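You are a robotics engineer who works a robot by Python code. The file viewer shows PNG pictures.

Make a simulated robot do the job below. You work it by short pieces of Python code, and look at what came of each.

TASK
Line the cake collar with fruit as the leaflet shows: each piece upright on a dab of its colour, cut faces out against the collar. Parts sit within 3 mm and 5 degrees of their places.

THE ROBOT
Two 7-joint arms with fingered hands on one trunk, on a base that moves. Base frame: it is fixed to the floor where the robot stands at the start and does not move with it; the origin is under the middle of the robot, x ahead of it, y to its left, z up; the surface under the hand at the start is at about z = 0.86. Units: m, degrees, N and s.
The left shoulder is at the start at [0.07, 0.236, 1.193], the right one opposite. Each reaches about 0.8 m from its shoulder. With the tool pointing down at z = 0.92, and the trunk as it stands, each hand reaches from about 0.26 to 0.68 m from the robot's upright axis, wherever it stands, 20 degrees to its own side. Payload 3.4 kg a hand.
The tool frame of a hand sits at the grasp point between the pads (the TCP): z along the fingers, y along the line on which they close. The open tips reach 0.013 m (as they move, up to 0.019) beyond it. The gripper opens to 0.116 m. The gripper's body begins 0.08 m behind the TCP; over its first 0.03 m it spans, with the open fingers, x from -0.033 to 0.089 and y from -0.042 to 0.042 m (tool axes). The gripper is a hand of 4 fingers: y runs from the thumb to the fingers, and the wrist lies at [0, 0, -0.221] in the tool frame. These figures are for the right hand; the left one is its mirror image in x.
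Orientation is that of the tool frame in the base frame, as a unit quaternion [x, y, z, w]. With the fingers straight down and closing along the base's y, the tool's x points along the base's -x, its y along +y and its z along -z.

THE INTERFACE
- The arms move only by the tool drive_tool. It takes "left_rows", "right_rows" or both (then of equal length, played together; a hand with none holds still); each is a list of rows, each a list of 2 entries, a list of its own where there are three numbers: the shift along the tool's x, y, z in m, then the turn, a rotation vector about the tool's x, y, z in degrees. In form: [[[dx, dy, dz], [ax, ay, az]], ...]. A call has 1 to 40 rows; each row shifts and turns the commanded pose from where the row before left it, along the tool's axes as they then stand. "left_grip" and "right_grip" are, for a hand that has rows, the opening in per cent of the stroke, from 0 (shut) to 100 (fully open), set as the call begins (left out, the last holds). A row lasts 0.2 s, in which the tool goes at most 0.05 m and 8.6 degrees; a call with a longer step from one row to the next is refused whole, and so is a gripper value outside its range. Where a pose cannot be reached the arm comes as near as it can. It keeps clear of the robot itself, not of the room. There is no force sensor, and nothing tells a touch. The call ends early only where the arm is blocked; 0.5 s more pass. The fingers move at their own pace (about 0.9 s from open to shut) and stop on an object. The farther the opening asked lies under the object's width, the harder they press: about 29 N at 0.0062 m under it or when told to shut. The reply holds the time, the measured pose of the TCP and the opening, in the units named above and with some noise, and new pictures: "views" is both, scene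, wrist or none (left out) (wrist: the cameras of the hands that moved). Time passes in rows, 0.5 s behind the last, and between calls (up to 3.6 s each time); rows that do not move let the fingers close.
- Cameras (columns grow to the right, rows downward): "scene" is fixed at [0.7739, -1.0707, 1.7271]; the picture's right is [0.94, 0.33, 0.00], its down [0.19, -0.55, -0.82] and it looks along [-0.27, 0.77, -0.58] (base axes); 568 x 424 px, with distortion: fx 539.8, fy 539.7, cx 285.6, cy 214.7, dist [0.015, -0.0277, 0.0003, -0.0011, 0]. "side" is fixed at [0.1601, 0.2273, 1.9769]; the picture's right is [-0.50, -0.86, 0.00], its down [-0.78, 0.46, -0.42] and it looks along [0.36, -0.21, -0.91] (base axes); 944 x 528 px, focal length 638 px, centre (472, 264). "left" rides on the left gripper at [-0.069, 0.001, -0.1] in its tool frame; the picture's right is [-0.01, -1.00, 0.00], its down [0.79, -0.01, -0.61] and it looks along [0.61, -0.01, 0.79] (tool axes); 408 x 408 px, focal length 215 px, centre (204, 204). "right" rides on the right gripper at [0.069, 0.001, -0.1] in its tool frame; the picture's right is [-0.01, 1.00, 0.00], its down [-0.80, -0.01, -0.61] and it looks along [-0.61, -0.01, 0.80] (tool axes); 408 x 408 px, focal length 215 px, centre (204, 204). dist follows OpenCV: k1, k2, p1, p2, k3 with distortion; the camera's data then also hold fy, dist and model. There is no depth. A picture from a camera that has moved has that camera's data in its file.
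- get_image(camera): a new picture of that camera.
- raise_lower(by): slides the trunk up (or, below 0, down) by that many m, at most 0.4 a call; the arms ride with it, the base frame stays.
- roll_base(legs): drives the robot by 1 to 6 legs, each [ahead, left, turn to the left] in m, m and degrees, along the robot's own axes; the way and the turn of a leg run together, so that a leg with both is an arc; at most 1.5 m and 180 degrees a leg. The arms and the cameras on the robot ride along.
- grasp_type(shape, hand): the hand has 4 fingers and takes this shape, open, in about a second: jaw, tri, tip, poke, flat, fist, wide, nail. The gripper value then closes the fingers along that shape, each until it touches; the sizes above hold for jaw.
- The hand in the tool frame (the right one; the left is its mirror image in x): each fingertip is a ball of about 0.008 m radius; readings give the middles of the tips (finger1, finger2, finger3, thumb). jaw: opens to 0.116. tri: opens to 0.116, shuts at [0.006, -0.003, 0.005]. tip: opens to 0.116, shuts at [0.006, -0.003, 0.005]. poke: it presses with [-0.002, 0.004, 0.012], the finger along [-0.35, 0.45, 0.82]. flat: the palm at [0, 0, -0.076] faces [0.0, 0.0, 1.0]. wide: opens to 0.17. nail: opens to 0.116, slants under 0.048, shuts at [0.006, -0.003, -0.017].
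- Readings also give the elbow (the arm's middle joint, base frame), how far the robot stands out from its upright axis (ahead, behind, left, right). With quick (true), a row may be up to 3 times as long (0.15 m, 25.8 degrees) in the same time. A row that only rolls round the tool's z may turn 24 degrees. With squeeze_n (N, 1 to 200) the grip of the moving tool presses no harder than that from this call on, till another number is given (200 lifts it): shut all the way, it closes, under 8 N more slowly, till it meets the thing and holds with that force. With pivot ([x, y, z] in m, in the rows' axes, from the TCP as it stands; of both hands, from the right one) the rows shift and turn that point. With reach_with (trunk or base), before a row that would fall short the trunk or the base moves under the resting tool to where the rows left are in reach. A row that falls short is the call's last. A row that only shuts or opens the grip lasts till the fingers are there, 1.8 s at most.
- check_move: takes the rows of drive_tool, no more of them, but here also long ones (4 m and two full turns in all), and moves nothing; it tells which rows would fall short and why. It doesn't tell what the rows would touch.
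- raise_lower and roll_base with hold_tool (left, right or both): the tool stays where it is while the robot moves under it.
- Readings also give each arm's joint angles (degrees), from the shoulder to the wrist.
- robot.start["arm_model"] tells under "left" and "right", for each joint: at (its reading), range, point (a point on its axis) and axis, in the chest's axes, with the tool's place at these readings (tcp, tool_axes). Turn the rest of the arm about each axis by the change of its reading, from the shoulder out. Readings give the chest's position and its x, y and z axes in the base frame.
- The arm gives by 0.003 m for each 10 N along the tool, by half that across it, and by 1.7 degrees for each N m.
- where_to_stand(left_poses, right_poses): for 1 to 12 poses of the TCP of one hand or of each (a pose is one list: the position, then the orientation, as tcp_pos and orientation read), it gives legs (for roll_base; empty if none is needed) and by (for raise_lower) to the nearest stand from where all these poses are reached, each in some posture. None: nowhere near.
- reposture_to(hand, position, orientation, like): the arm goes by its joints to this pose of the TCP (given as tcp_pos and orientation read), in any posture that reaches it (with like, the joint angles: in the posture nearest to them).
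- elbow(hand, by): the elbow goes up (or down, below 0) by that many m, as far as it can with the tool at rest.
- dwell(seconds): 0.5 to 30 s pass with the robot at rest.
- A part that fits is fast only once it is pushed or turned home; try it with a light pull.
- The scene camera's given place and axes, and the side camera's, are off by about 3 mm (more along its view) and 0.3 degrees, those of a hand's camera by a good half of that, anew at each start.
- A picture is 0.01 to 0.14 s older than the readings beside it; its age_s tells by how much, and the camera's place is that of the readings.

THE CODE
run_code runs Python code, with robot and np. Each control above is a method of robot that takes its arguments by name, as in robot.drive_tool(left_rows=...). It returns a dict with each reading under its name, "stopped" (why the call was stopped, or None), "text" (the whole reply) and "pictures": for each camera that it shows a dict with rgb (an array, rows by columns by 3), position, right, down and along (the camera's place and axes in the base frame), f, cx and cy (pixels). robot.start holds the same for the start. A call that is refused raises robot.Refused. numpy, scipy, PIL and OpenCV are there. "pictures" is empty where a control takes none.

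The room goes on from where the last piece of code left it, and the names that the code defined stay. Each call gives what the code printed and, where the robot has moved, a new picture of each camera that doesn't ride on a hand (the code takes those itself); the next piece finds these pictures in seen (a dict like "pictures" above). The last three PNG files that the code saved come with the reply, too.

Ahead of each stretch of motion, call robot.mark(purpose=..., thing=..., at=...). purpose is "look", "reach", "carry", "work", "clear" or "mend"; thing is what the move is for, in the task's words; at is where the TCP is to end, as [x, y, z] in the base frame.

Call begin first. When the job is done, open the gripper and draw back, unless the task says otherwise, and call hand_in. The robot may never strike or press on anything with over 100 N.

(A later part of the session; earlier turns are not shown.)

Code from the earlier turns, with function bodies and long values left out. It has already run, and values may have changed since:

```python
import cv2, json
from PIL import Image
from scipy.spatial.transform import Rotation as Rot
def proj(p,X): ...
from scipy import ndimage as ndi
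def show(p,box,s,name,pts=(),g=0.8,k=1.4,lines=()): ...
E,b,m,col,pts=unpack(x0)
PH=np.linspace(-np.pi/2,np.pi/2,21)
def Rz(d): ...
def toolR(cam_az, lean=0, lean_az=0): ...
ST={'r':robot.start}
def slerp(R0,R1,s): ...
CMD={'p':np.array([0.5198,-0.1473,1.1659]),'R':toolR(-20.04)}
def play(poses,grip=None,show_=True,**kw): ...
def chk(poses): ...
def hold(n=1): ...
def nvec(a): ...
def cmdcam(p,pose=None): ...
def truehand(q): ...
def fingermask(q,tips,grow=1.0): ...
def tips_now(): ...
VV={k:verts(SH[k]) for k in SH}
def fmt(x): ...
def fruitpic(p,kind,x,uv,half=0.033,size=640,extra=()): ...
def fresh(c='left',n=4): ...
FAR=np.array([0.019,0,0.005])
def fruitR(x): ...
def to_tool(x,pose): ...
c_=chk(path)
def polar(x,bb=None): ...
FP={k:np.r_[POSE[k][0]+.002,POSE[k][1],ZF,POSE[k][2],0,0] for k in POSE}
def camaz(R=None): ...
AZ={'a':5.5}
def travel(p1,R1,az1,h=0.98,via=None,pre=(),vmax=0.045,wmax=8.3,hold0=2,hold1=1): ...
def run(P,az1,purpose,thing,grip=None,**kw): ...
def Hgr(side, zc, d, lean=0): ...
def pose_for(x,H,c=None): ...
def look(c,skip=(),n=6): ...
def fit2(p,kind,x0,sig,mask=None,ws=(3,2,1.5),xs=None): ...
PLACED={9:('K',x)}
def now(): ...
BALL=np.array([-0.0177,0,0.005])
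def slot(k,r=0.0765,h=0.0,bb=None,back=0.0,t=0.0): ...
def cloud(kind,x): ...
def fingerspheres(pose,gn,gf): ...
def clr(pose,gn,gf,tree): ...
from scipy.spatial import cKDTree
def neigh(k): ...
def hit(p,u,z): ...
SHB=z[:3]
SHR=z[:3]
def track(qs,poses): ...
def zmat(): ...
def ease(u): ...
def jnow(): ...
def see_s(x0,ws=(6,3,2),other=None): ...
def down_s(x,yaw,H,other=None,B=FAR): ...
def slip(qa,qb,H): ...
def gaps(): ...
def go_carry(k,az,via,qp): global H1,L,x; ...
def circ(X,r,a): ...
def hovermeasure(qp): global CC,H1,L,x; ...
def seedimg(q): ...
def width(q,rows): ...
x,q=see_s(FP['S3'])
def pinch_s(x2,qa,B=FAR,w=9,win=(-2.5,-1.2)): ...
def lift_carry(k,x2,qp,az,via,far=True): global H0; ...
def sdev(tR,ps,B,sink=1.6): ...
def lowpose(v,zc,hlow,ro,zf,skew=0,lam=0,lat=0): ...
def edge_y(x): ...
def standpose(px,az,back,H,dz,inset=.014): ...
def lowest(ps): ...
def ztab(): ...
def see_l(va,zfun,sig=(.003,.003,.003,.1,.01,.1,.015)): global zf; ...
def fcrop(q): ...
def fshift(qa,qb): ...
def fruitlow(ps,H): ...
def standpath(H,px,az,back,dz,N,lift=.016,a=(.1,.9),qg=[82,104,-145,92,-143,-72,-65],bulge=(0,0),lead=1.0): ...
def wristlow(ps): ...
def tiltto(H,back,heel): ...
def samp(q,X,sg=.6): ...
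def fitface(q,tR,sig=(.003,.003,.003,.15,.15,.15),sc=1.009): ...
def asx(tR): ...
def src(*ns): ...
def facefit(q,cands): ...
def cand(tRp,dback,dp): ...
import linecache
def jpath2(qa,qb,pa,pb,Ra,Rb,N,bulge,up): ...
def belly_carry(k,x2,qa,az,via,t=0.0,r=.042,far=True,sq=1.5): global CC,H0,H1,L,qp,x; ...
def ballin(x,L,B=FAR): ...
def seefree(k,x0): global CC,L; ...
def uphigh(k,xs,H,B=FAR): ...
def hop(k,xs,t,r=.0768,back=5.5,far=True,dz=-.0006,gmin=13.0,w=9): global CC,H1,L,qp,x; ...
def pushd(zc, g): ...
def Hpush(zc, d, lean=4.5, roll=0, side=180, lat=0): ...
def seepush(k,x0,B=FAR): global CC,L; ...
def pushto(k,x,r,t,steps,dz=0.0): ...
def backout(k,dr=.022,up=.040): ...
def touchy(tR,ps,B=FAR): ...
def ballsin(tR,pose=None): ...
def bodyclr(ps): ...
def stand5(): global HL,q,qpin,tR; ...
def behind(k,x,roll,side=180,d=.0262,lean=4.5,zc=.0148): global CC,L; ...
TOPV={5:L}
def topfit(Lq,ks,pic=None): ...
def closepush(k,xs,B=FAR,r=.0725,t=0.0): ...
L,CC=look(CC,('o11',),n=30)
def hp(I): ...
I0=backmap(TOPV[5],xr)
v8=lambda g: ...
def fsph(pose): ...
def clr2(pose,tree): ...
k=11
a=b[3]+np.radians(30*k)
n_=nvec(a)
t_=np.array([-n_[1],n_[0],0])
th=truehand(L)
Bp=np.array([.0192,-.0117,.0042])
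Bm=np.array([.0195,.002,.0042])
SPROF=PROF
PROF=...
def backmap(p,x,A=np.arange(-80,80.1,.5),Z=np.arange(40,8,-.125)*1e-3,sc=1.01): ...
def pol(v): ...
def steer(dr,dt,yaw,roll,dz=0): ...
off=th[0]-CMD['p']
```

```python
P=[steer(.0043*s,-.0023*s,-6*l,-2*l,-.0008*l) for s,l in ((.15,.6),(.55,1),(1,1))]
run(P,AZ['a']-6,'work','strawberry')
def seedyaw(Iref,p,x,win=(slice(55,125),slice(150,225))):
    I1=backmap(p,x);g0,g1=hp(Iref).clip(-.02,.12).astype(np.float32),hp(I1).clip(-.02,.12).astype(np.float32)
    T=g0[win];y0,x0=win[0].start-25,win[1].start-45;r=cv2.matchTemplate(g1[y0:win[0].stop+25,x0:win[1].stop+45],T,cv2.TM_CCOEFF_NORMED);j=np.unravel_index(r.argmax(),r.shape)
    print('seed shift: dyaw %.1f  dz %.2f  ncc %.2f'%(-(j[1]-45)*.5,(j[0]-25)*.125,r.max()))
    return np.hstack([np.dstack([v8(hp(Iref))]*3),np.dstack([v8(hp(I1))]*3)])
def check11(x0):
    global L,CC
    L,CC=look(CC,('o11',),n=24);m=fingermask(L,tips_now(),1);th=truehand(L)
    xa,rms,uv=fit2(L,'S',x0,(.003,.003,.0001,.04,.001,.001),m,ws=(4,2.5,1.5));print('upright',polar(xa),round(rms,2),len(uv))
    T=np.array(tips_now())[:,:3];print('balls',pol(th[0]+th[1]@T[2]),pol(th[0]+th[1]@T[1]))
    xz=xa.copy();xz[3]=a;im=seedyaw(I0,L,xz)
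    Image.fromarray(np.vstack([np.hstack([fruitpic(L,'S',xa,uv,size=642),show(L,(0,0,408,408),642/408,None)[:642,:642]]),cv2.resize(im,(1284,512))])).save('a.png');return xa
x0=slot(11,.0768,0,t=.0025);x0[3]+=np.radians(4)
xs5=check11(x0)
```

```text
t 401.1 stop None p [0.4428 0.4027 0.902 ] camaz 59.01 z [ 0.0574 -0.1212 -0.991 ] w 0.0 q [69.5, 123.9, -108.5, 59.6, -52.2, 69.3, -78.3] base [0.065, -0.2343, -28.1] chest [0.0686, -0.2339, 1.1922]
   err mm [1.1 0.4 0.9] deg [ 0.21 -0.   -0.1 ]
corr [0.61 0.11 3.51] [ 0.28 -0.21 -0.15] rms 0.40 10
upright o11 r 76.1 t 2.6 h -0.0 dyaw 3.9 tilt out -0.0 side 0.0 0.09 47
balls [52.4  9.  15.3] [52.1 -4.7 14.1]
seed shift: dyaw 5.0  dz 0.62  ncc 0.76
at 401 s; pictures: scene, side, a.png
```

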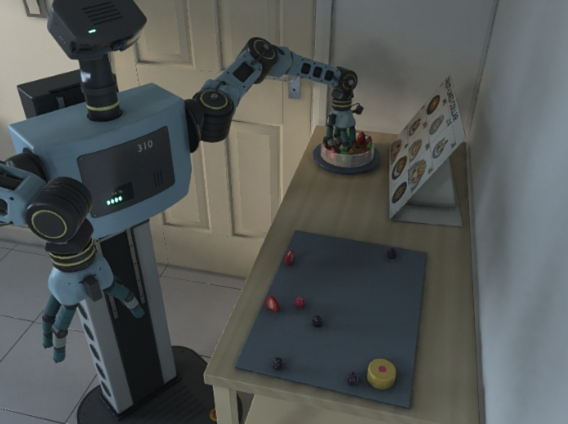

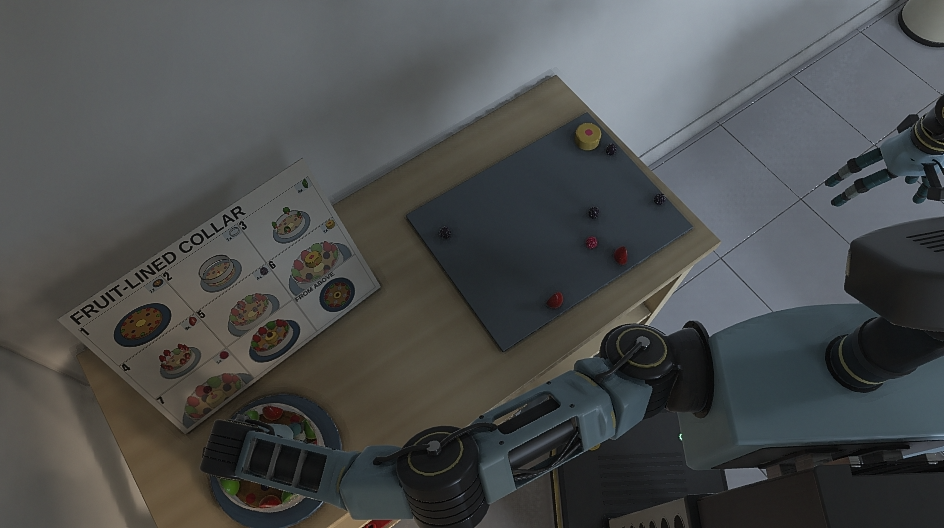

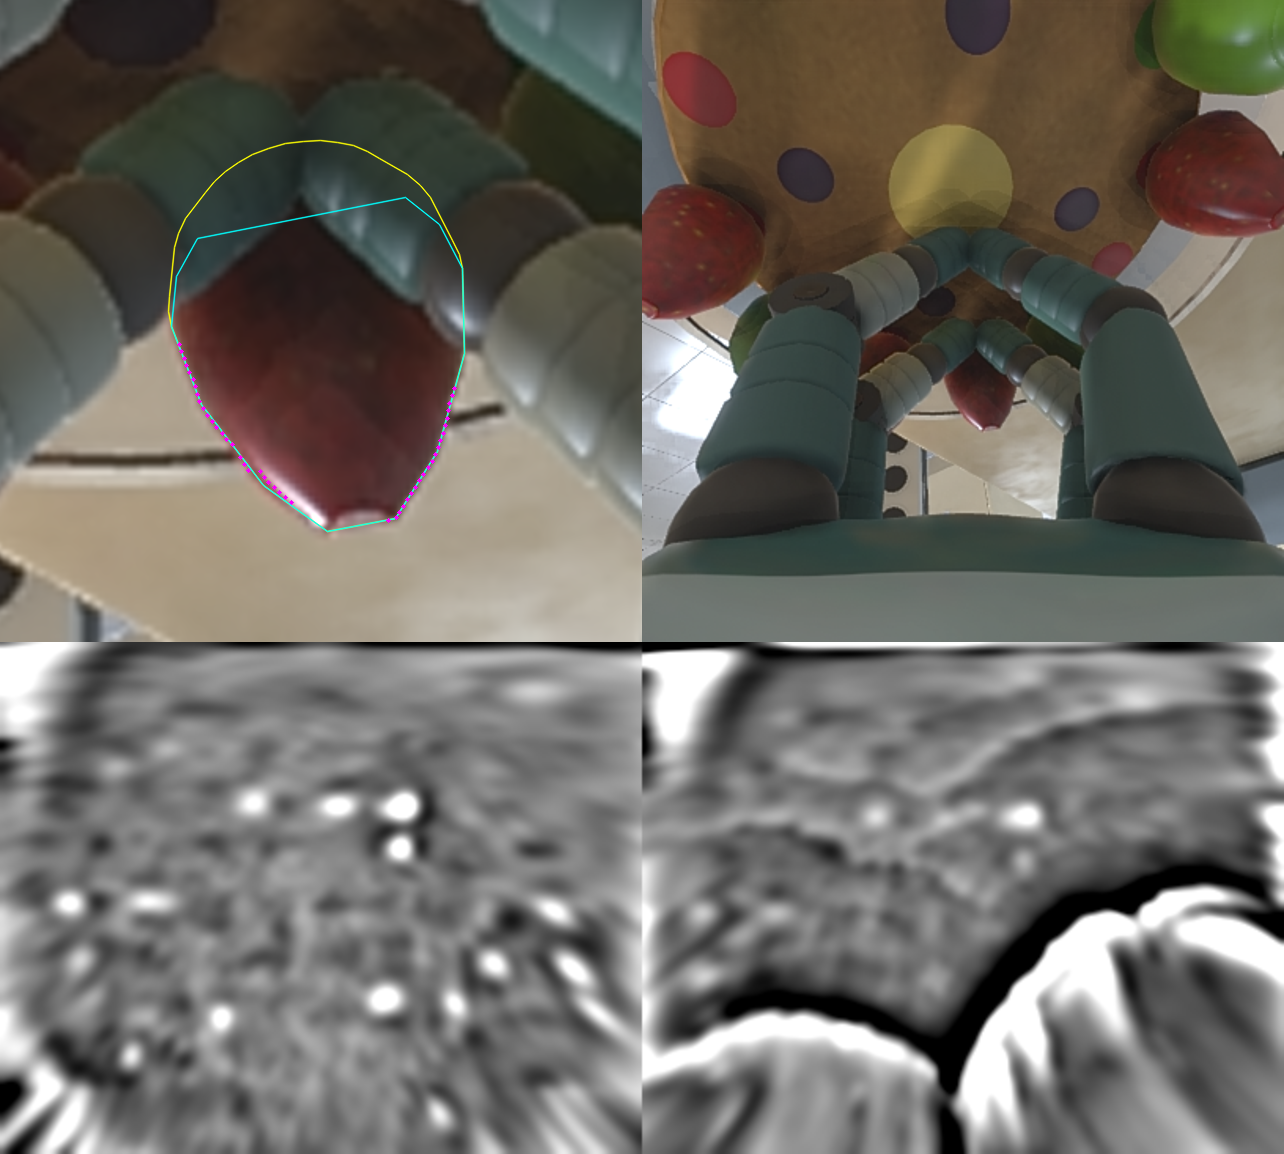

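```python
P=[steer(.0026*s,-.0014*s,-3*l,0,-.0003*l) for s,l in ((.4,.8),(1,1))]
run(P,AZ['a']-3,'work','strawberry')
x0=slot(11,.0783,0,t=.001);x0[3]+=np.radians(2)
xs6=check11(x0)
```

```text
t 401.8 stop None p [0.4423 0.4009 0.9027] camaz 56.08 z [ 0.0525 -0.1235 -0.991 ] w 0.0 q [69.4, 124.2, -108.3, 60.5, -52.7, 69.4, -80.6] base [0.065, -0.2343, -28.1] chest [0.0685, -0.2339, 1.1922]
   err mm [1.8 0.4 1.9] deg [ 0.24 -0.09 -0.02]
corr [ 1.08 -0.45  3.64] [ 0.44 -0.29 -0.06] rms 0.39 10
upright o11 r 78.5 t 1.2 h -0.0 dyaw 1.8 tilt out 0.0 side -0.0 0.11 56
balls [55.3  8.3 15.1] [54.3 -5.4 13.9]
seed shift: dyaw 0.0  dz 0.50  ncc 0.76
at 402 s; pictures: scene, side, a.png
```

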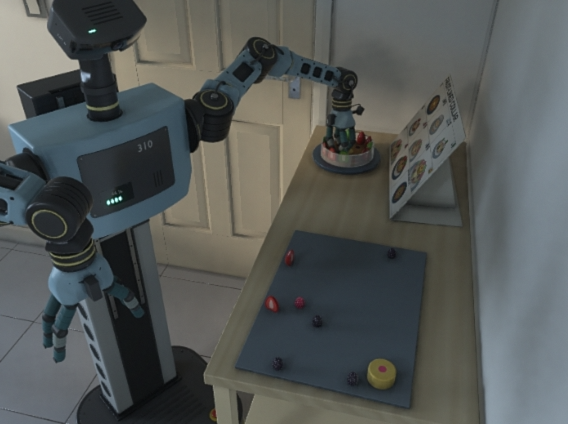

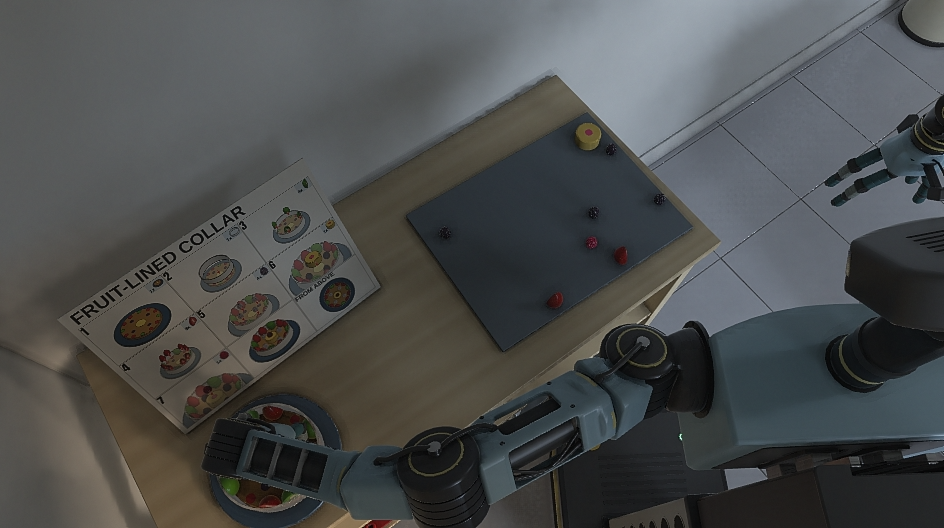

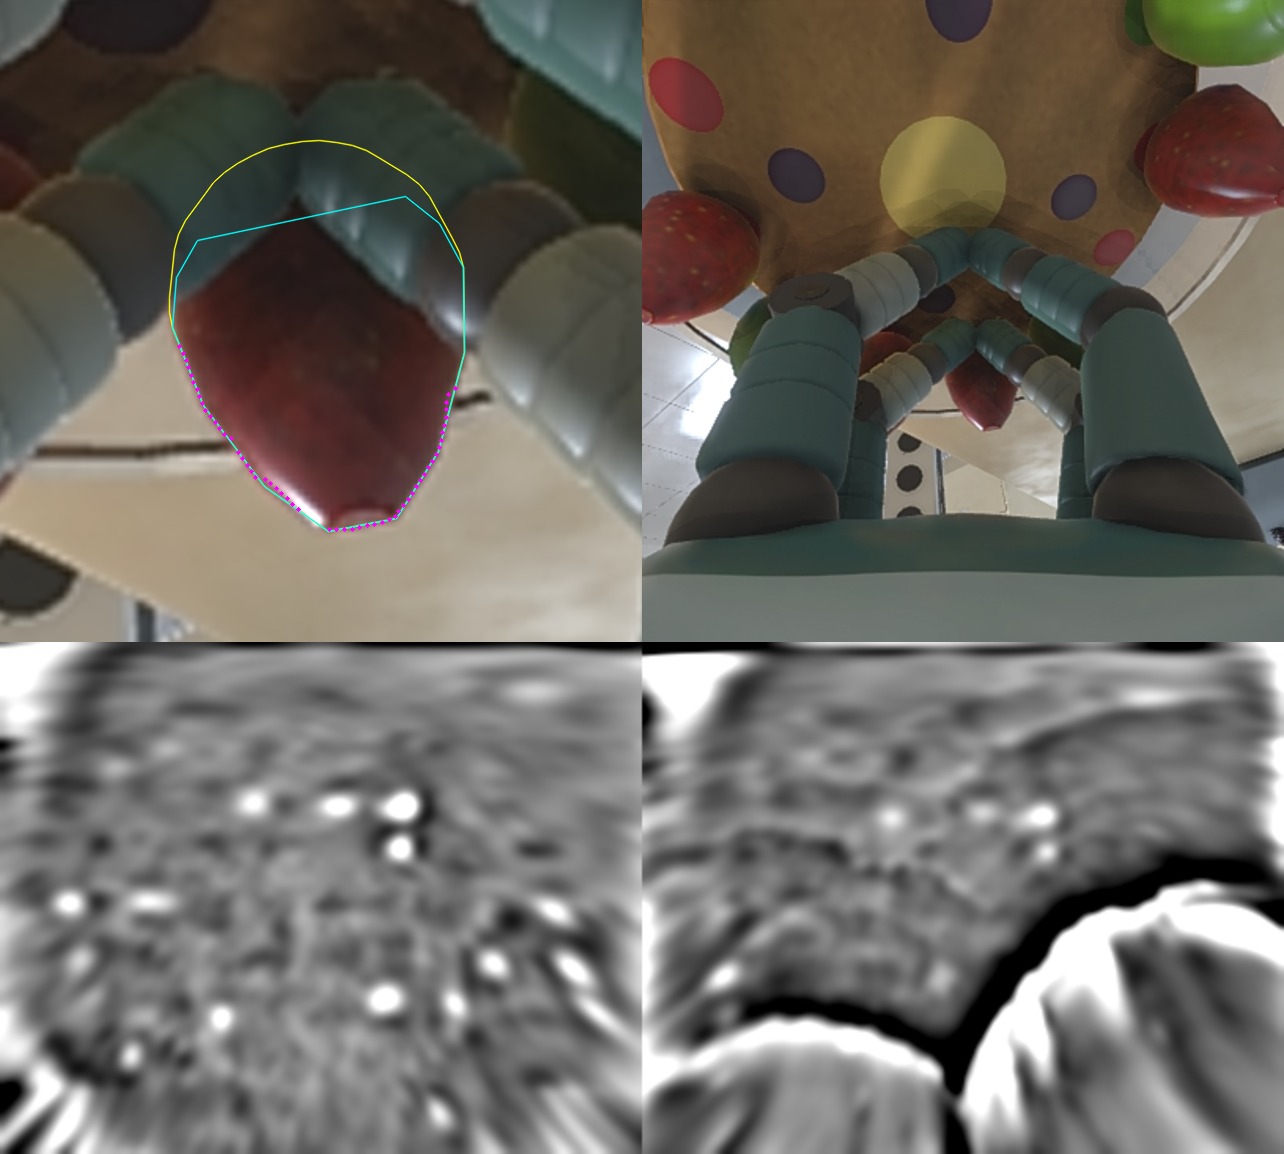

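```python
x_=xs6.copy();x_[:3]-=n_*.0010;x_[3]=a;PLACED[11]=('S',x_)
def leave(k,p1,R1,az1,h=.962,dr=.016):
    n_=nvec(b[3]+np.radians(30*k));p0,R0=now()
    pre=[(p0-n_*.004+[0,0,.0005],R0),(p0-n_*dr*.8+[0,0,.012],R0),(p0-n_*dr+[0,0,.036],R0)]
    return travel(np.array(p1),R1,az1,h=h,pre=pre,hold0=0,hold1=0,vmax=.045)
P=leave(11,(.440,.287,.960),toolR(72),72)
ALL=cKDTree(np.concatenate([cloud(*PLACED[j]) for j in PLACED]))
def interp(P,n=4):
    Q=[now()]+P;return [(Q[i][0]+(Q[i+1][0]-Q[i][0])*u,slerp(Q[i][1],Q[i+1][1],u)) for i in range(len(P)) for u in np.arange(1,n+1)/n]
print([(p*1000).round(0).tolist() for p,_ in P]);cl=[float(clr2((p+CC[0],R),ALL).min()) for p,R in interp(P)];print(cl)
if min(cl[4:])>2.5:
    run(P,72,'clear','strawberry')
    L,CC=look(CC,(),n=12);TOPV[11]=L
    Image.fromarray(show(L,(54,0,354,200),4,None)).save('a.png')
```

```text
[[442.0, 404.0, 901.0], [446.0, 412.0, 913.0], [447.0, 415.0, 937.0], [447.0, 415.0, 945.0], [446.0, 399.0, 959.0], [444.0, 359.0, 962.0], [442.0, 318.0, 962.0], [440.0, 294.0, 962.0], [440.0, 287.0, 960.0]]
[0.3, 1.2, 2.2, 3.1, 5.4, 7.6, 9.8, 12.1, 14.4, 16.8, 19.3, 22.9, 23.9, 25.0, 26.1, 27.2, 26.4, 26.5, 27.5, 28.8, 25.1, 23.6, 24.9, 26.1, 24.7, 25.5, 28.6, 33.2, 36.5, 40.4, 44.6, 49.2, 50.4, 51.6, 52.8, 54.1]
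t 404.2 stop None p [0.4388 0.2879 0.9611] camaz 71.86 z [ 0.0016  0.0012 -1.    ] w 0.0 q [48.7, 143.5, -89.9, 104.4, -61.1, 59.1, -37.2] base [0.065, -0.2343, -28.1] chest [0.0686, -0.2339, 1.192]
   err mm [-1.2  0.9  1.1] deg [ 0.07 -0.09 -0.14]
Traceback (most recent call last):
  File "code89", line 20, in seecake
    g=cmdcam(A,(pose[0]+c[0],c[1]@pose[1]));L,info,ob=locate(g,b,spos=0.003,srot=0.15,skip=skip);c2=corr(L,pose)
                                                      ~~~~~~^^^^^^^^^^^^^^^^^^^^^^^^^^^^^^^^^^^^
  File "code29", line 45, in locate
    s=least_squares(lambda e:np.r_[dabres(adj(p,e),bb,ob)/0.6,e/sg],e,loss='soft_l1',x_scale=sg);e=s.x
  File "code29", line 45, in <lambda>
    s=least_squares(lambda e:np.r_[dabres(adj(p,e),bb,ob)/0.6,e/sg],e,loss='soft_l1',x_scale=sg);e=s.x
                                   ~~~~~~^^^^^^^^^^^^^^^^
  File "code29", line 40, in dabres
    D=dabs(bb);return np.concatenate([circres(p,uv,D[k],(rc or RCEN) if k=='c' else (rd or RDAB)) for k,uv in ob])
                      ~~~~~~~~~~~~~~^^^^^^^^^^^^^^^^^^^^^^^^^^^^^^^^^^^^^^^^^^^^^^^^^^^^^^^^^^^^^^^^^^^^^^^^^^^^^^
ValueError: need at least one array to concatenate
at 404 s; pictures: scene, side
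```

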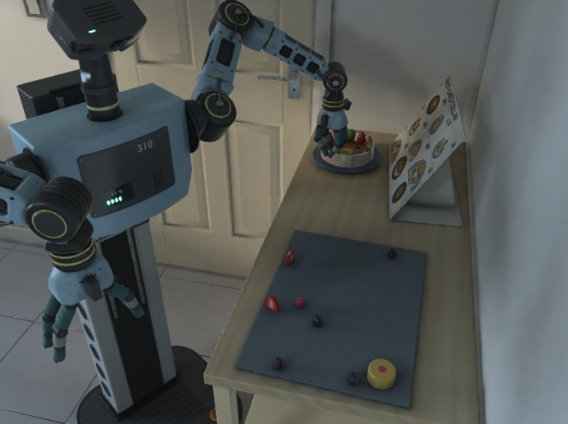

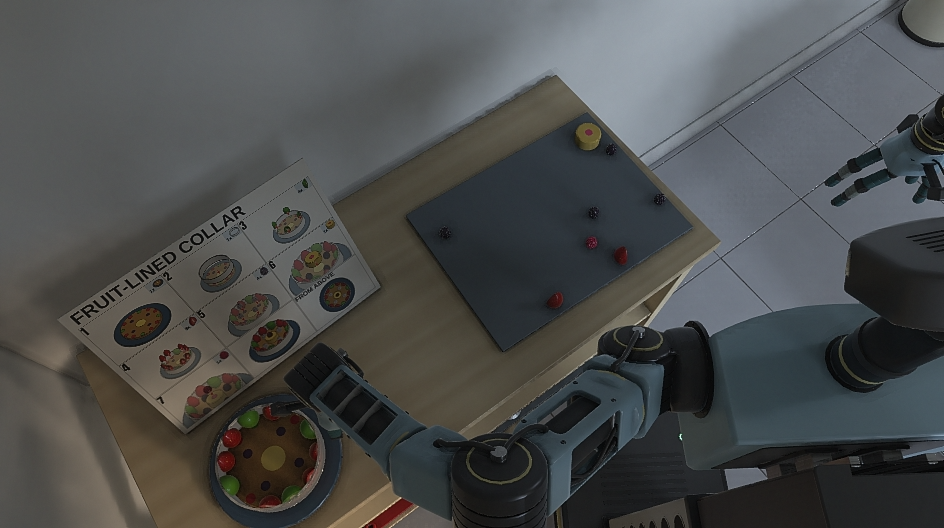

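```python
A=fresh('left',12);Lq=cmdcam(A,(ST['p']+[-.001,-.0008,.0028],Rot.from_rotvec(np.radians([.1,0,0])).as_matrix()@ST['R']));TOPV[11]=Lq
def ortho(p,k,z=.014,half=.03,s=10000,ctr=.072):
    a=b[3]+np.radians(30*k);n_=nvec(a);t_=np.array([-n_[1],n_[0],0]);g=np.arange(-half,half,1/s)+.5/s;tt,rr=np.meshgrid(-g,-g)
    P_=b[:3]+[0,0,z]+(ctr+rr[...,None])*n_+tt[...,None]*t_;u=proj(p,P_.reshape(-1,3))
    return np.stack([ndi.map_coordinates(p['f32'][...,j],[u[:,1]-.5,u[:,0]-.5],order=3,mode='constant') for j in range(3)],-1).reshape(tt.shape+(3,))
def orthopic(p,ks,z=.014,gain=1.5):
    ims=[]
    for k in ks:
        I=np.ascontiguousarray(np.uint8((ortho(p,k,z,.025,9000)*gain).clip(0,255)));y=int((.025-(.077-.072))*9000)
        for x0_,x1_ in ((0,60),(390,450)): cv2.line(I,(x0_,y),(x1_,y),(0,255,255),1)
        cv2.line(I,(225,0),(225,60),(0,255,255),1);cv2.putText(I,'o%d'%k,(5,440),0,.8,(255,255,255),2);ims.append(I)
    return np.hstack(ims)
Image.fromarray(show(Lq,(54,0,354,200),4,None)).save('a.png');Image.fromarray(orthopic(Lq,(0,11,10))).save('b.png')
```

```text
at 404 s; pictures: a.png, b.png
```

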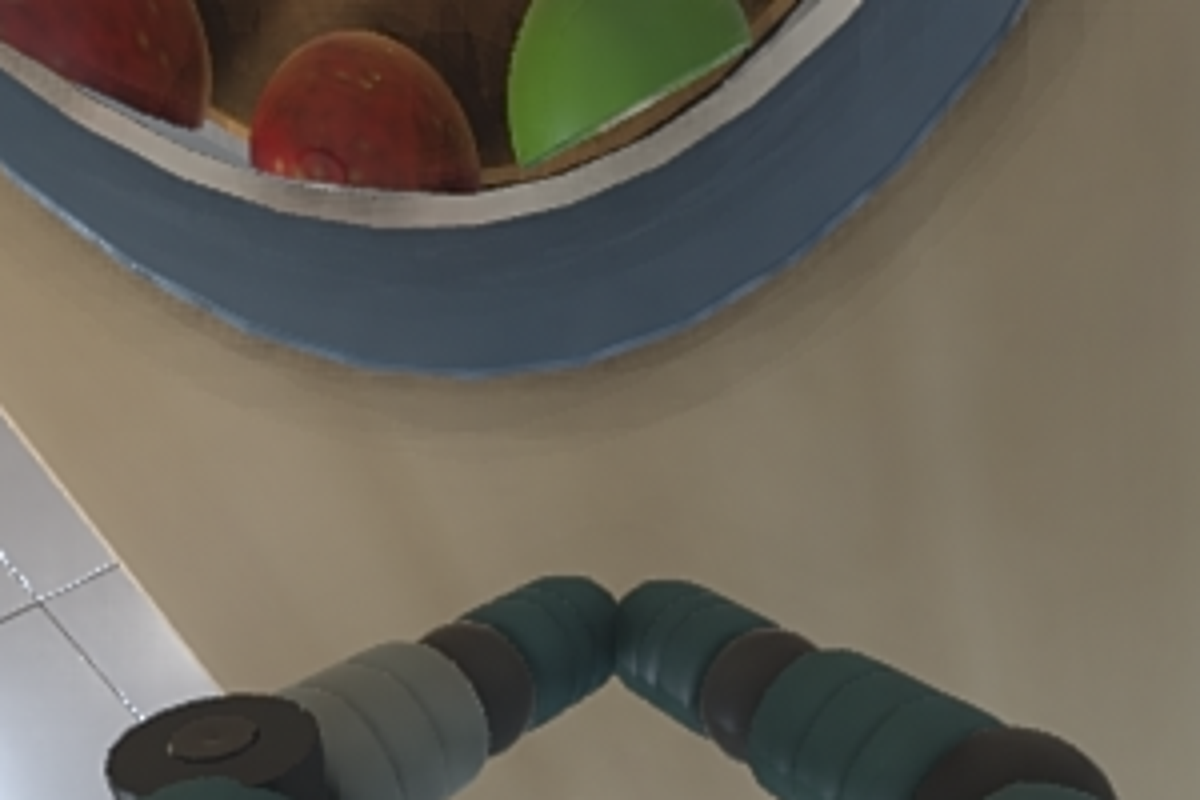

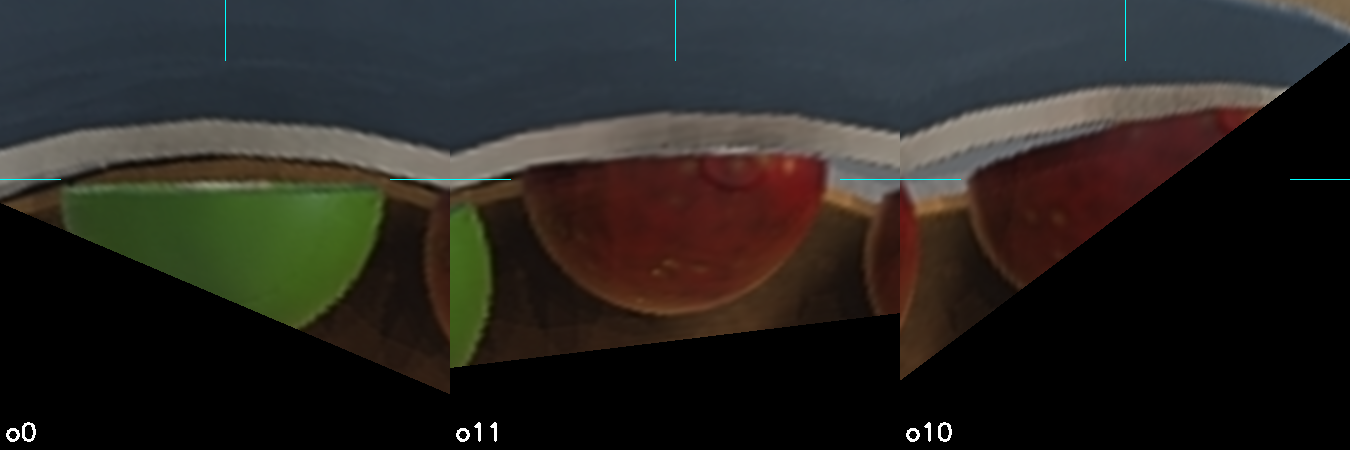

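```python
print({k_:fmt(v_) for k_,v_ in FP.items() if k_ in('S6','S7')},pts['rasp'],SHR,SHB)
def berrycloud(c,V): return np.array(V)+np.r_[c[:2],.8683]
def densecloud(c,sh):
    R_,H_,zw=[float(v) for v in sh[:3]];o=[]
    if R_>1: R_,H_,zw=R_/1e3,H_/1e3,zw/1e3
    for z in np.linspace(0,H_,30):
        r=R_*np.sqrt(max(0,1-((z-zw)/((H_-zw) if z>zw else zw*1.3))**2))
        o+=[[c[0]+r*np.cos(a),c[1]+r*np.sin(a),.8683+z] for a in np.linspace(0,6.28,40)]
    return np.array(o)
TRS=cKDTree(densecloud(pts['rasp'],(10.9,23.7,9.4)))
x7=FP['S7'].copy();x7[2]=.8683
for lean in (0,-8,-12,-16,-20):
    H=Hgr(180,.0168,.004,lean);ps=pose_for(x7,H)
    print(lean,clr(ps,38,38,TRS),[ (r,float(clr(pose_for(slot(1,r,0),H),37,37,neigh(1)).min())) for r in (.042,.038,.034)],track([88,45,-95,120,-92,88,40],[ps])[0][0].round(0))
```

```text
{'S6': '[ 461.3 -126.8  867.7] yaw 358.0 tilt [0. 0.]', 'S7': '[ 469.2 -289.1  867.7] yaw 257.4 tilt [0. 0.]'} [ 0.5211 -0.2554  0.8794] [10.9202 23.6923  9.4238] [10.7317 26.1306 11.9802]
0 [52.2 -1.1 62.8 25.3] [(0.042, 4.3), (0.038, 8.1), (0.034, 9.6)] [  82.   53.  -96.  124. -101.   82.   87.]
-8 [52.9  1.  62.8 25.4] [(0.042, 2.7), (0.038, 6.5), (0.034, 8.8)] [  84.   46.  -98.  120. -100.   89.   90.]
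-12 [53.4  1.9 62.8 25.4] [(0.042, 1.7), (0.038, 5.5), (0.034, 8.5)] [ 85.  42. -99. 118. -99.  93.  92.]
-16 [53.9  3.1 62.8 25.4] [(0.042, 0.6), (0.038, 4.3), (0.034, 7.7)] [  85.   39. -100.  115.  -98.   96.   93.]
-20 [54.5  4.6 62.8 25.4] [(0.042, -0.5), (0.038, 2.9), (0.034, 6.2)] [  86.   35. -101.  112.  -97.   99.   94.]
at 404 s; pictures: none, as the robot has not moved
```

```python
H7=Hgr(180,.0168,.004,-18)
p1,R1=pose_for(x7+[0,0,.036,0,0,0],H7)
for via in (None,[(.50,.0,.965)],[(.54,.03,.965)],[(.575,.05,.975)]):
    P=travel(p1,R1,camaz(R1),h=.962,via=via,hold0=0,hold1=1,vmax=.049);t=chk(P+[pose_for(x7,H7)]);o=track(jnow(),P);print(via,len(P),t[:80],max(a_[0][3] for a_ in o).round(),max(a_[0][1] for a_ in o).round())
    if 'every row' in t and max(a_[0][3] for a_ in o)<139: break
run(P,camaz(R1),'reach','strawberry',grip=38)
x7a,q=see_s(x7,ws=(7,4,2))
```

```text
None 15 left hand would fall short: row 6, 7, 8, 9, 10, 11, 12, 13, 14 (row 6: joint 4 a 142.0 145.0
[(0.5, 0.0, 0.965)] 15 every row is in reach 142.0 145.0
[(0.54, 0.03, 0.965)] 16 every row is in reach 135.0 145.0
t 409.6 stop None p [ 0.4722 -0.2682  0.9326] camaz 77.31 z [ 0.0729  0.3009 -0.9509] w 0.0368 q [90.4, 38.4, -99.7, 117.2, -92.9, 99.5, 94.3] base [0.065, -0.2343, -28.1] chest [0.0704, -0.2388, 1.1936]
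   err mm [-1.5  0.9  0.9] deg [-0.03 -0.27 -0.18]
colour [ 470.3 -290.   867.4] yaw 256.9 tilt [0. 0.] 0.34 77 | grad [ 469.8 -290.   867.4] yaw 255.3 tilt [-0.  0.] 0.33 95 | free z [ 470.3 -289.   870.2] yaw 256.5 tilt [-0.  0.]
at 410 s; pictures: scene, side, a.png
```

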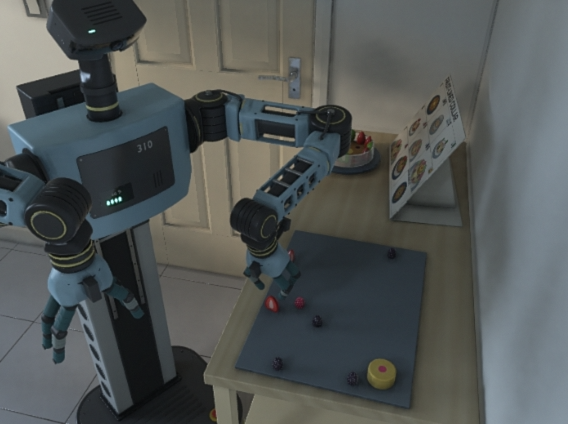

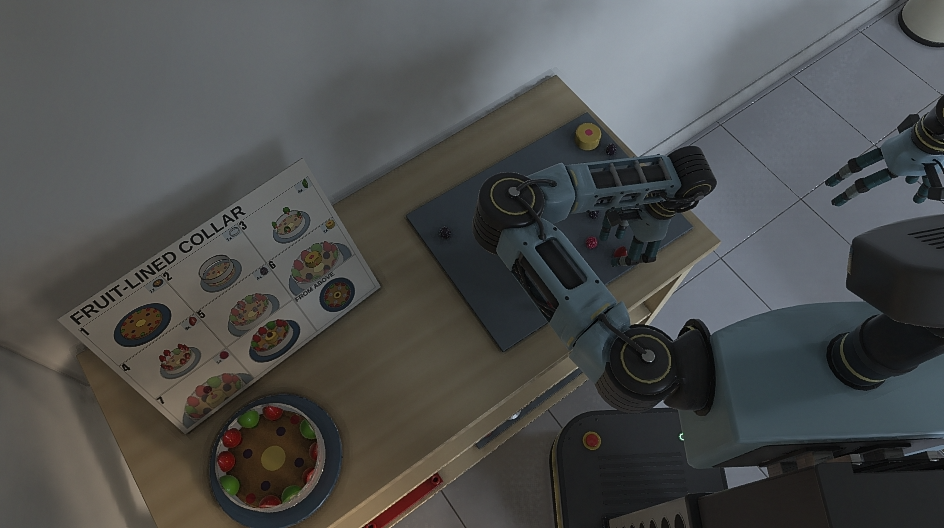

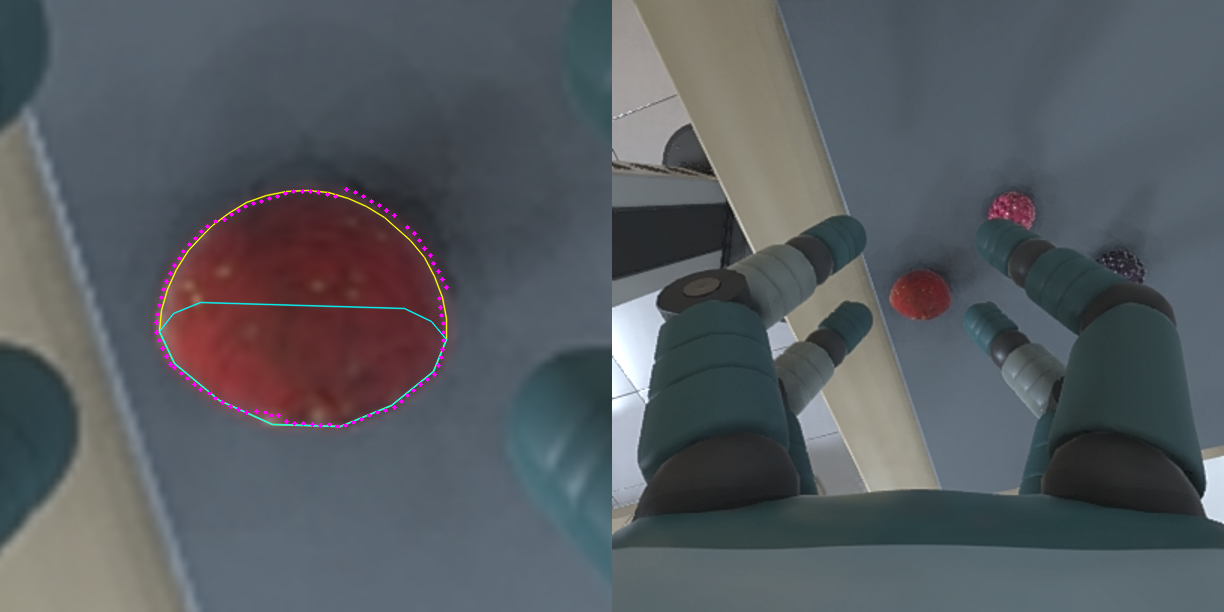

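```python
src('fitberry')
m=fingermask(q,tips_now(),1);print(proj(q,np.r_[pts['rasp'][:2],zmat()+.011]),np.array([1012-612,212])/1.5)
Xr=hit(q,np.array([[(1012-612)/1.5,213/1.5]]),zmat()+.011)[0];print(Xr)
x7b=x7a.copy();x7b[2]=.8683;x7b[3]=np.radians(256.4);x7b[:2]+=[-.0005,.0002]
TRS=cKDTree(densecloud(Xr,(10.9,23.7,9.4)));c_=clr(pose_for(x7b,H7),37,37,TRS);print(c_)
if c_.min()>3: x7c,qa_=down_s(x7b,256.4,H7)
```

```text
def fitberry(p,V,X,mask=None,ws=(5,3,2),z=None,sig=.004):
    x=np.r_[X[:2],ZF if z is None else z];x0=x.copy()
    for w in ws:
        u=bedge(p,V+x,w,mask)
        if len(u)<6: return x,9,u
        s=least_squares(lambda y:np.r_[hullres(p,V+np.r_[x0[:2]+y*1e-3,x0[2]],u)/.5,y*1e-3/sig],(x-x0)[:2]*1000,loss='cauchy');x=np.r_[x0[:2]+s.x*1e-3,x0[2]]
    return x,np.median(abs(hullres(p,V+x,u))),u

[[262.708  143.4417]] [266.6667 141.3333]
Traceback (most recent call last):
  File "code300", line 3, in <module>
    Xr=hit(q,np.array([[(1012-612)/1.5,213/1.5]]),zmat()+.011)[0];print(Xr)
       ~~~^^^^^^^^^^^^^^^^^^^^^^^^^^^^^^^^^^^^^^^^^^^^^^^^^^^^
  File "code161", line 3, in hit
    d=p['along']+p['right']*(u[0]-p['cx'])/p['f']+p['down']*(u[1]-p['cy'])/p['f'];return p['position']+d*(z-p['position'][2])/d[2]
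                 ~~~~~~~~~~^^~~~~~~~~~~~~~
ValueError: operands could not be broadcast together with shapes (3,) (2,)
at 410 s; pictures: none, as the robot has not moved
```

```python
Xr=hit(q,np.array([(1012-612)/1.5,214/1.5]),zmat()+.011);print(Xr)
x7b=x7a.copy();x7b[2]=.8683;x7b[3]=np.radians(256.4);x7b[:2]+=[-.0005,.0002]
TRS=cKDTree(densecloud(Xr,(10.9,23.7,9.4)));c_=clr(pose_for(x7b,H7),37,37,TRS);print(c_)
if c_.min()>3: x7c,qa_=down_s(x7b,256.4,H7)
```

```text
[ 0.5241 -0.2555  0.8784]
[55.5  6.  64.7 28. ]
t 410.8 stop None p [ 0.4737 -0.2693  0.8959] camaz 76.00 z [ 0.0738  0.3033 -0.95  ] w 0.0368 q [86.8, 37.4, -102.6, 115.2, -97.8, 96.1, 93.1] base [0.065, -0.2343, -28.1] chest [0.0704, -0.2388, 1.1936]
   err mm [-0.7  0.6  0.2] deg [ 0.21  0.05 -0.37]
colour [ 469.5 -290.3  868.1] yaw 256.9 tilt [0. 0.] 0.23 30 | grad [ 469.9 -290.6  868.1] yaw 259.0 tilt [0. 0.] 0.20 123 | free z [ 470.  -290.6  868.1] yaw 259.3 tilt [-0. -0.]
ball in fruit [-4.6 -0.3 17. ]
at 411 s; pictures: scene, side, a.png
```

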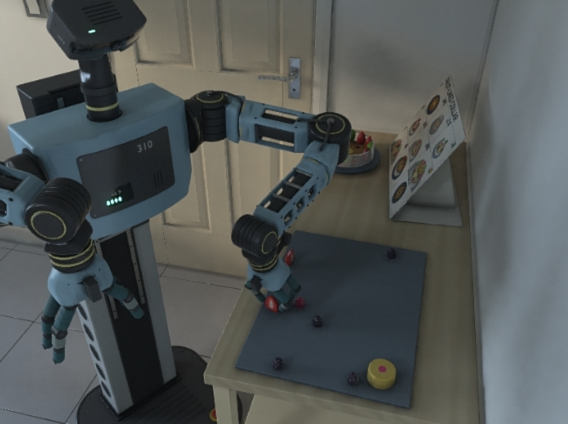

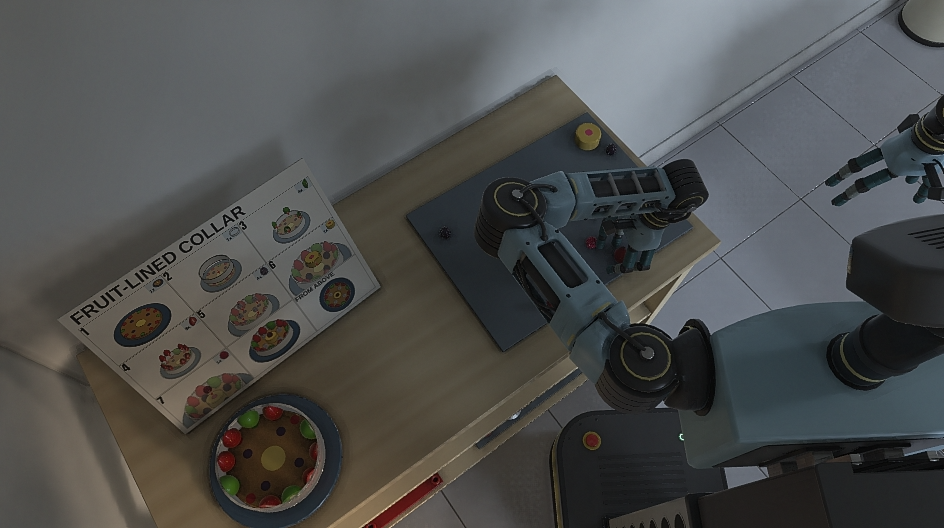

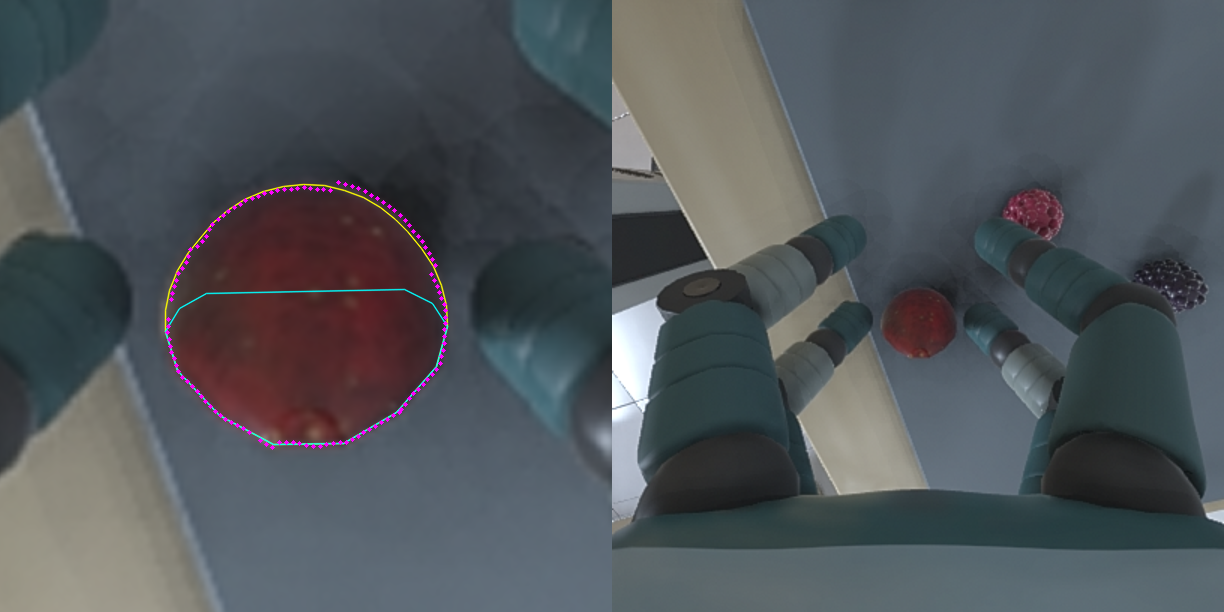

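```python
x7c[3]=np.radians(256.8);H0=to_tool(x7c,now());CC=(np.array([.0005,0,.0035]),Rot.from_rotvec(np.radians([.15,0,-.1])).as_matrix())
p1,R1=pose_for(slot(1,.0365,.036),H0,CC);print(clr(pose_for(slot(1,.0365,0),H0),37,37,neigh(1)))
via7=[(0.545,0.03,0.976)]
P=travel(p1,R1,camaz(R1)%360,h=.976,via=via7,vmax=.049);t=chk(P+[pose_for(slot(1,.0365,0),H0,CC)]);o=track(jnow(),P);print(len(P),t[:100],max(a_[0][3] for a_ in o).round(),max(a_[0][1] for a_ in o).round(),o[-1][0].round())
if 'every row' in t: belly_carry(1,x7c,qa_,125,via7,t=0.0,r=.0365,sq=2)
```

```text
[24.7 26.4  5.7  8.3]
19 every row is in reach 131.0 129.0 [  95.  125.  -96.   73. -110.   91.   12.]
t 411.9 stop None p [ 0.4738 -0.2693  0.8959] camaz 76.18 z [ 0.0746  0.302  -0.9504] w 0.0257 q [86.8, 37.4, -102.6, 115.2, -97.8, 96.1, 93.1] base [0.065, -0.2343, -28.1] chest [0.0704, -0.2389, 1.1936]
   err mm [-0.6  0.6  0.2] deg [ 0.11 -0.05 -0.23]
pinch (np.float64(20.4), np.float64(27.7))
slip px [-0.5   0.33] ncc 0.85
slip px [ 0.17 -0.17] ncc 0.86
lifted (np.float64(20.4), np.float64(27.7))
t 417.9 stop None p [0.4637 0.4197 0.9487] camaz 125.01 z [-0.1794  0.2581 -0.9493] w 0.0257 q [89.3, 124.7, -96.0, 73.3, -105.6, 87.5, 12.9] base [0.065, -0.2343, -28.1] chest [0.0697, -0.2345, 1.1931]
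   err mm [-1.1  1.   0.3] deg [ 0.3   0.13 -0.16]
corr [-2.4  0.5  3.6] [-0.06 -0.01 -0.07] rms 0.36 7
o1 r 34.5 t -2.1 h 36.1 dyaw 0.0 tilt out -0.1 side 0.0 -> o1 r 34.2 t -2.4 h 36.4 dyaw -0.4 tilt out 1.2 side 0.1 0.17 70
slip px [0.83 0.17] ncc 0.84
(np.float64(20.4), np.float64(26.4))
[28.6 -0.3 19.7] [28.3 -0.1 19.6]
t 419.1 stop None p [0.4695 0.4193 0.9131] camaz 125.56 z [-0.1619  0.2347 -0.9585] w 0.0257 q [94.4, 123.3, -103.0, 70.3, -105.8, 83.6, 13.1] base [0.065, -0.2343, -28.1] chest [0.0695, -0.2346, 1.1926]
   err mm [2.  0.7 1.4] deg [-0.01 -0.22 -0.07]
corr [-0.62 -0.31  4.5 ] [-0.07 -0.1  -0.08] rms 0.33 8
o1 r 38.2 t 1.0 h 1.2 dyaw -0.0 tilt out -0.1 side -0.0 -> o1 r 38.3 t 1.0 h 1.6 dyaw 0.5 tilt out -0.6 side -0.5 0.2
(np.float64(20.4), np.float64(26.4))
at 419 s; pictures: scene, side, a.png, b.png
```

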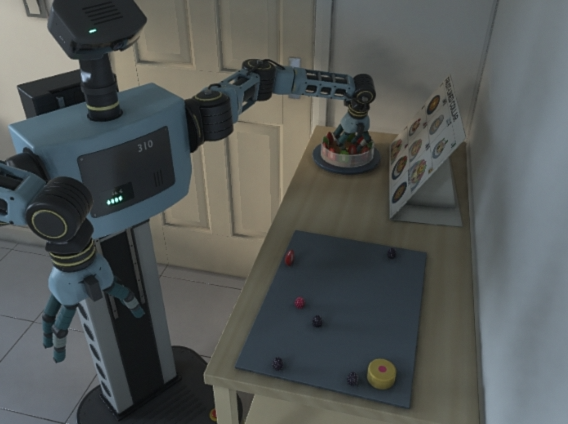

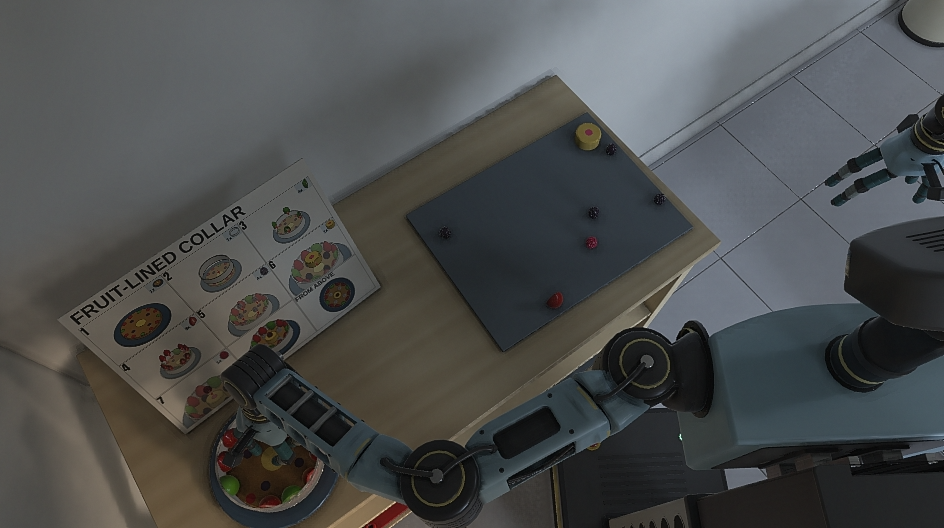

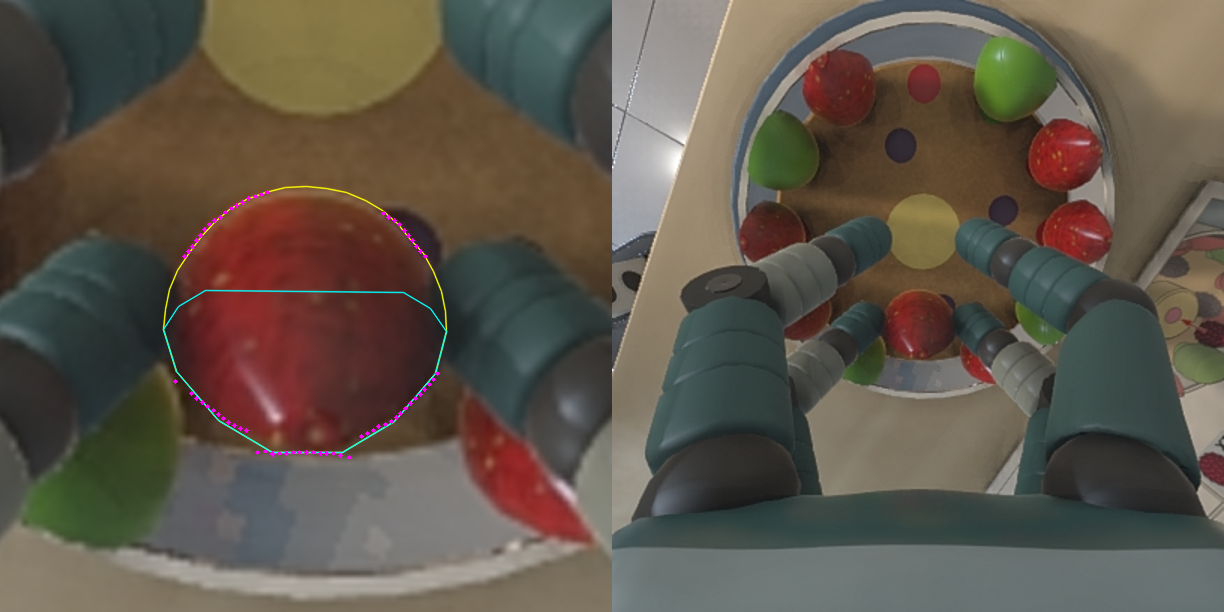

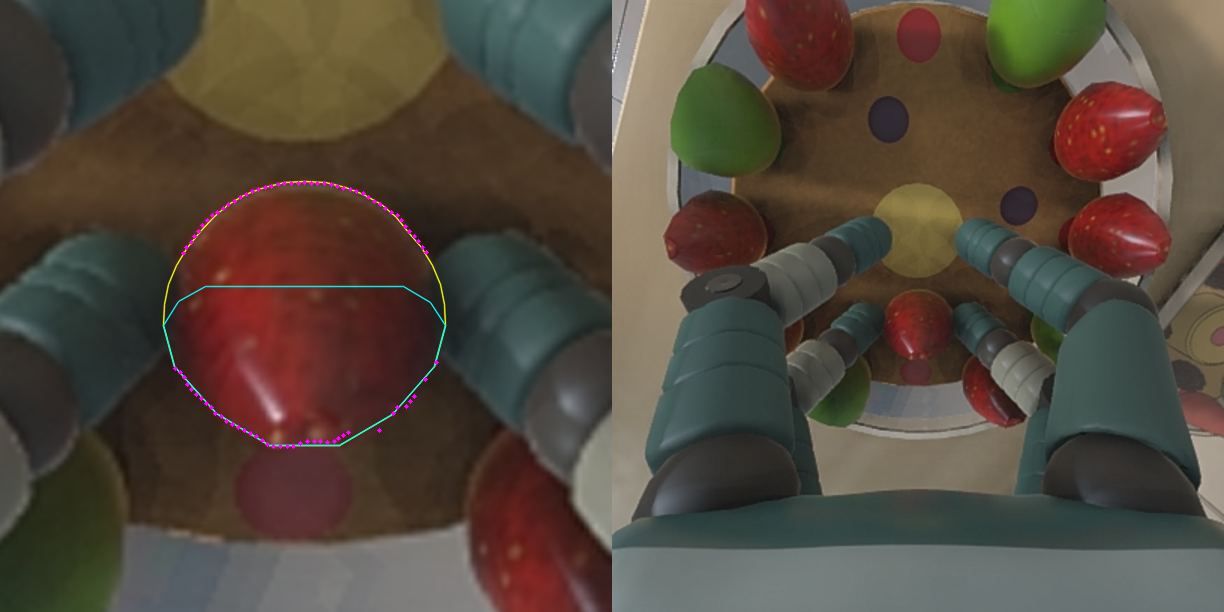

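```python
for ro in (3,4,5,6): print(ro,clr(pose_for(slot(1,.077),Hpush(.0145,.0225,4.5,ro)),-2,-2,neigh(1)))
def behind(k,x,roll,side=180,d=.0275,lean=4.5,zc=.0145):
    global L,CC
    B=FAR if side==180 else BALL
    robot.mark(purpose='clear',thing='strawberry',at=[float(v) for v in CMD['p']]);play(hold(1),grip=37/1.16,show_=False);print(gaps())
    xs=seefree(k,x);print(ballin(xs,L,B));xs[3]=b[3]+np.radians(30*k)
    if min(gaps())<34.5: print('not open');return xs
    p1,R1=pose_for(xs,Hpush(zc,d,lean,roll,side),CC);p0,R0=now();c0,c1=p0+R0@B,p1+R1@B;P=[]
    N=max(4,int(np.degrees(Rot.from_matrix(R1@R0.T).magnitude())/5.5)+1)
    for u in np.arange(1,N+1)/N:
        s=.4*u+.6*ease(u);R=slerp(R0,R1,s);P.append((c0+(c1-c0)*s-R@B,R))
    TS=cKDTree(cloud('S',xs));NB=neigh(k);c1_=[float(clr((p+CC[0],R),37,36,TS).min()) for p,R in P];c2_=[float(clr((p+CC[0],R),37,36,NB).min()) for p,R in P];print(c1_,c2_)
    if min(c1_)<1.5 or min(c2_)<2: print('tight');return xs
    run(P,AZ['a']+((camaz(R1)-AZ['a']+180)%360-180),'reach','strawberry')
    x2=seefree(k,xs);print('ball',ballin(x2,L,B));return x2
xs=behind(1,x,5)
```

```text
3 [28.4 23.   1.4  3.1]
4 [28.6 22.3  1.9  2.7]
5 [28.8 21.6  2.3  2.2]
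6 [29.  21.   2.7  1.8]
(np.float64(35.8), np.float64(36.3))
corr [-0.59 -0.29  4.44] [-0.08 -0.16 -0.04] rms 0.29 8
upright o1 r 39.4 t 0.7 h 0.0 dyaw 6.5 tilt out 0.0 side -0.0 0.35 95
free z  o1 r 38.1 t 0.9 h 3.8 dyaw 1.0 tilt out 0.0 side 0.0 0.18
[-5.8  1.  17.7]
[4.5, 7.3, 11.0, 13.8] [7.7, 8.9, 10.5, 4.7]
t 421.4 stop None p [0.4533 0.4393 0.9044] camaz 125.73 z [-0.0228 -0.114  -0.9932] w 0.0379 q [106.7, 113.1, -108.0, 31.7, -88.3, 89.0, -17.0] base [0.065, -0.2343, -28.1] chest [0.0693, -0.2351, 1.1926]
   err mm [-0.2  1.   2.7] deg [ 0.01 -0.16 -0.14]
corr [-0.92 -0.32  3.82] [-0.22 -0.22 -0.15] rms 0.37 7
upright o1 r 40.6 t 0.8 h 0.0 dyaw -2.7 tilt out 0.0 side 0.0 0.26 131
free z  o1 r 39.4 t 0.9 h 0.9 dyaw -2.5 tilt out 0.0 side 0.0 0.29
ball [-28.9  -1.9  13.8]
at 421 s; pictures: scene, side, a.png
```

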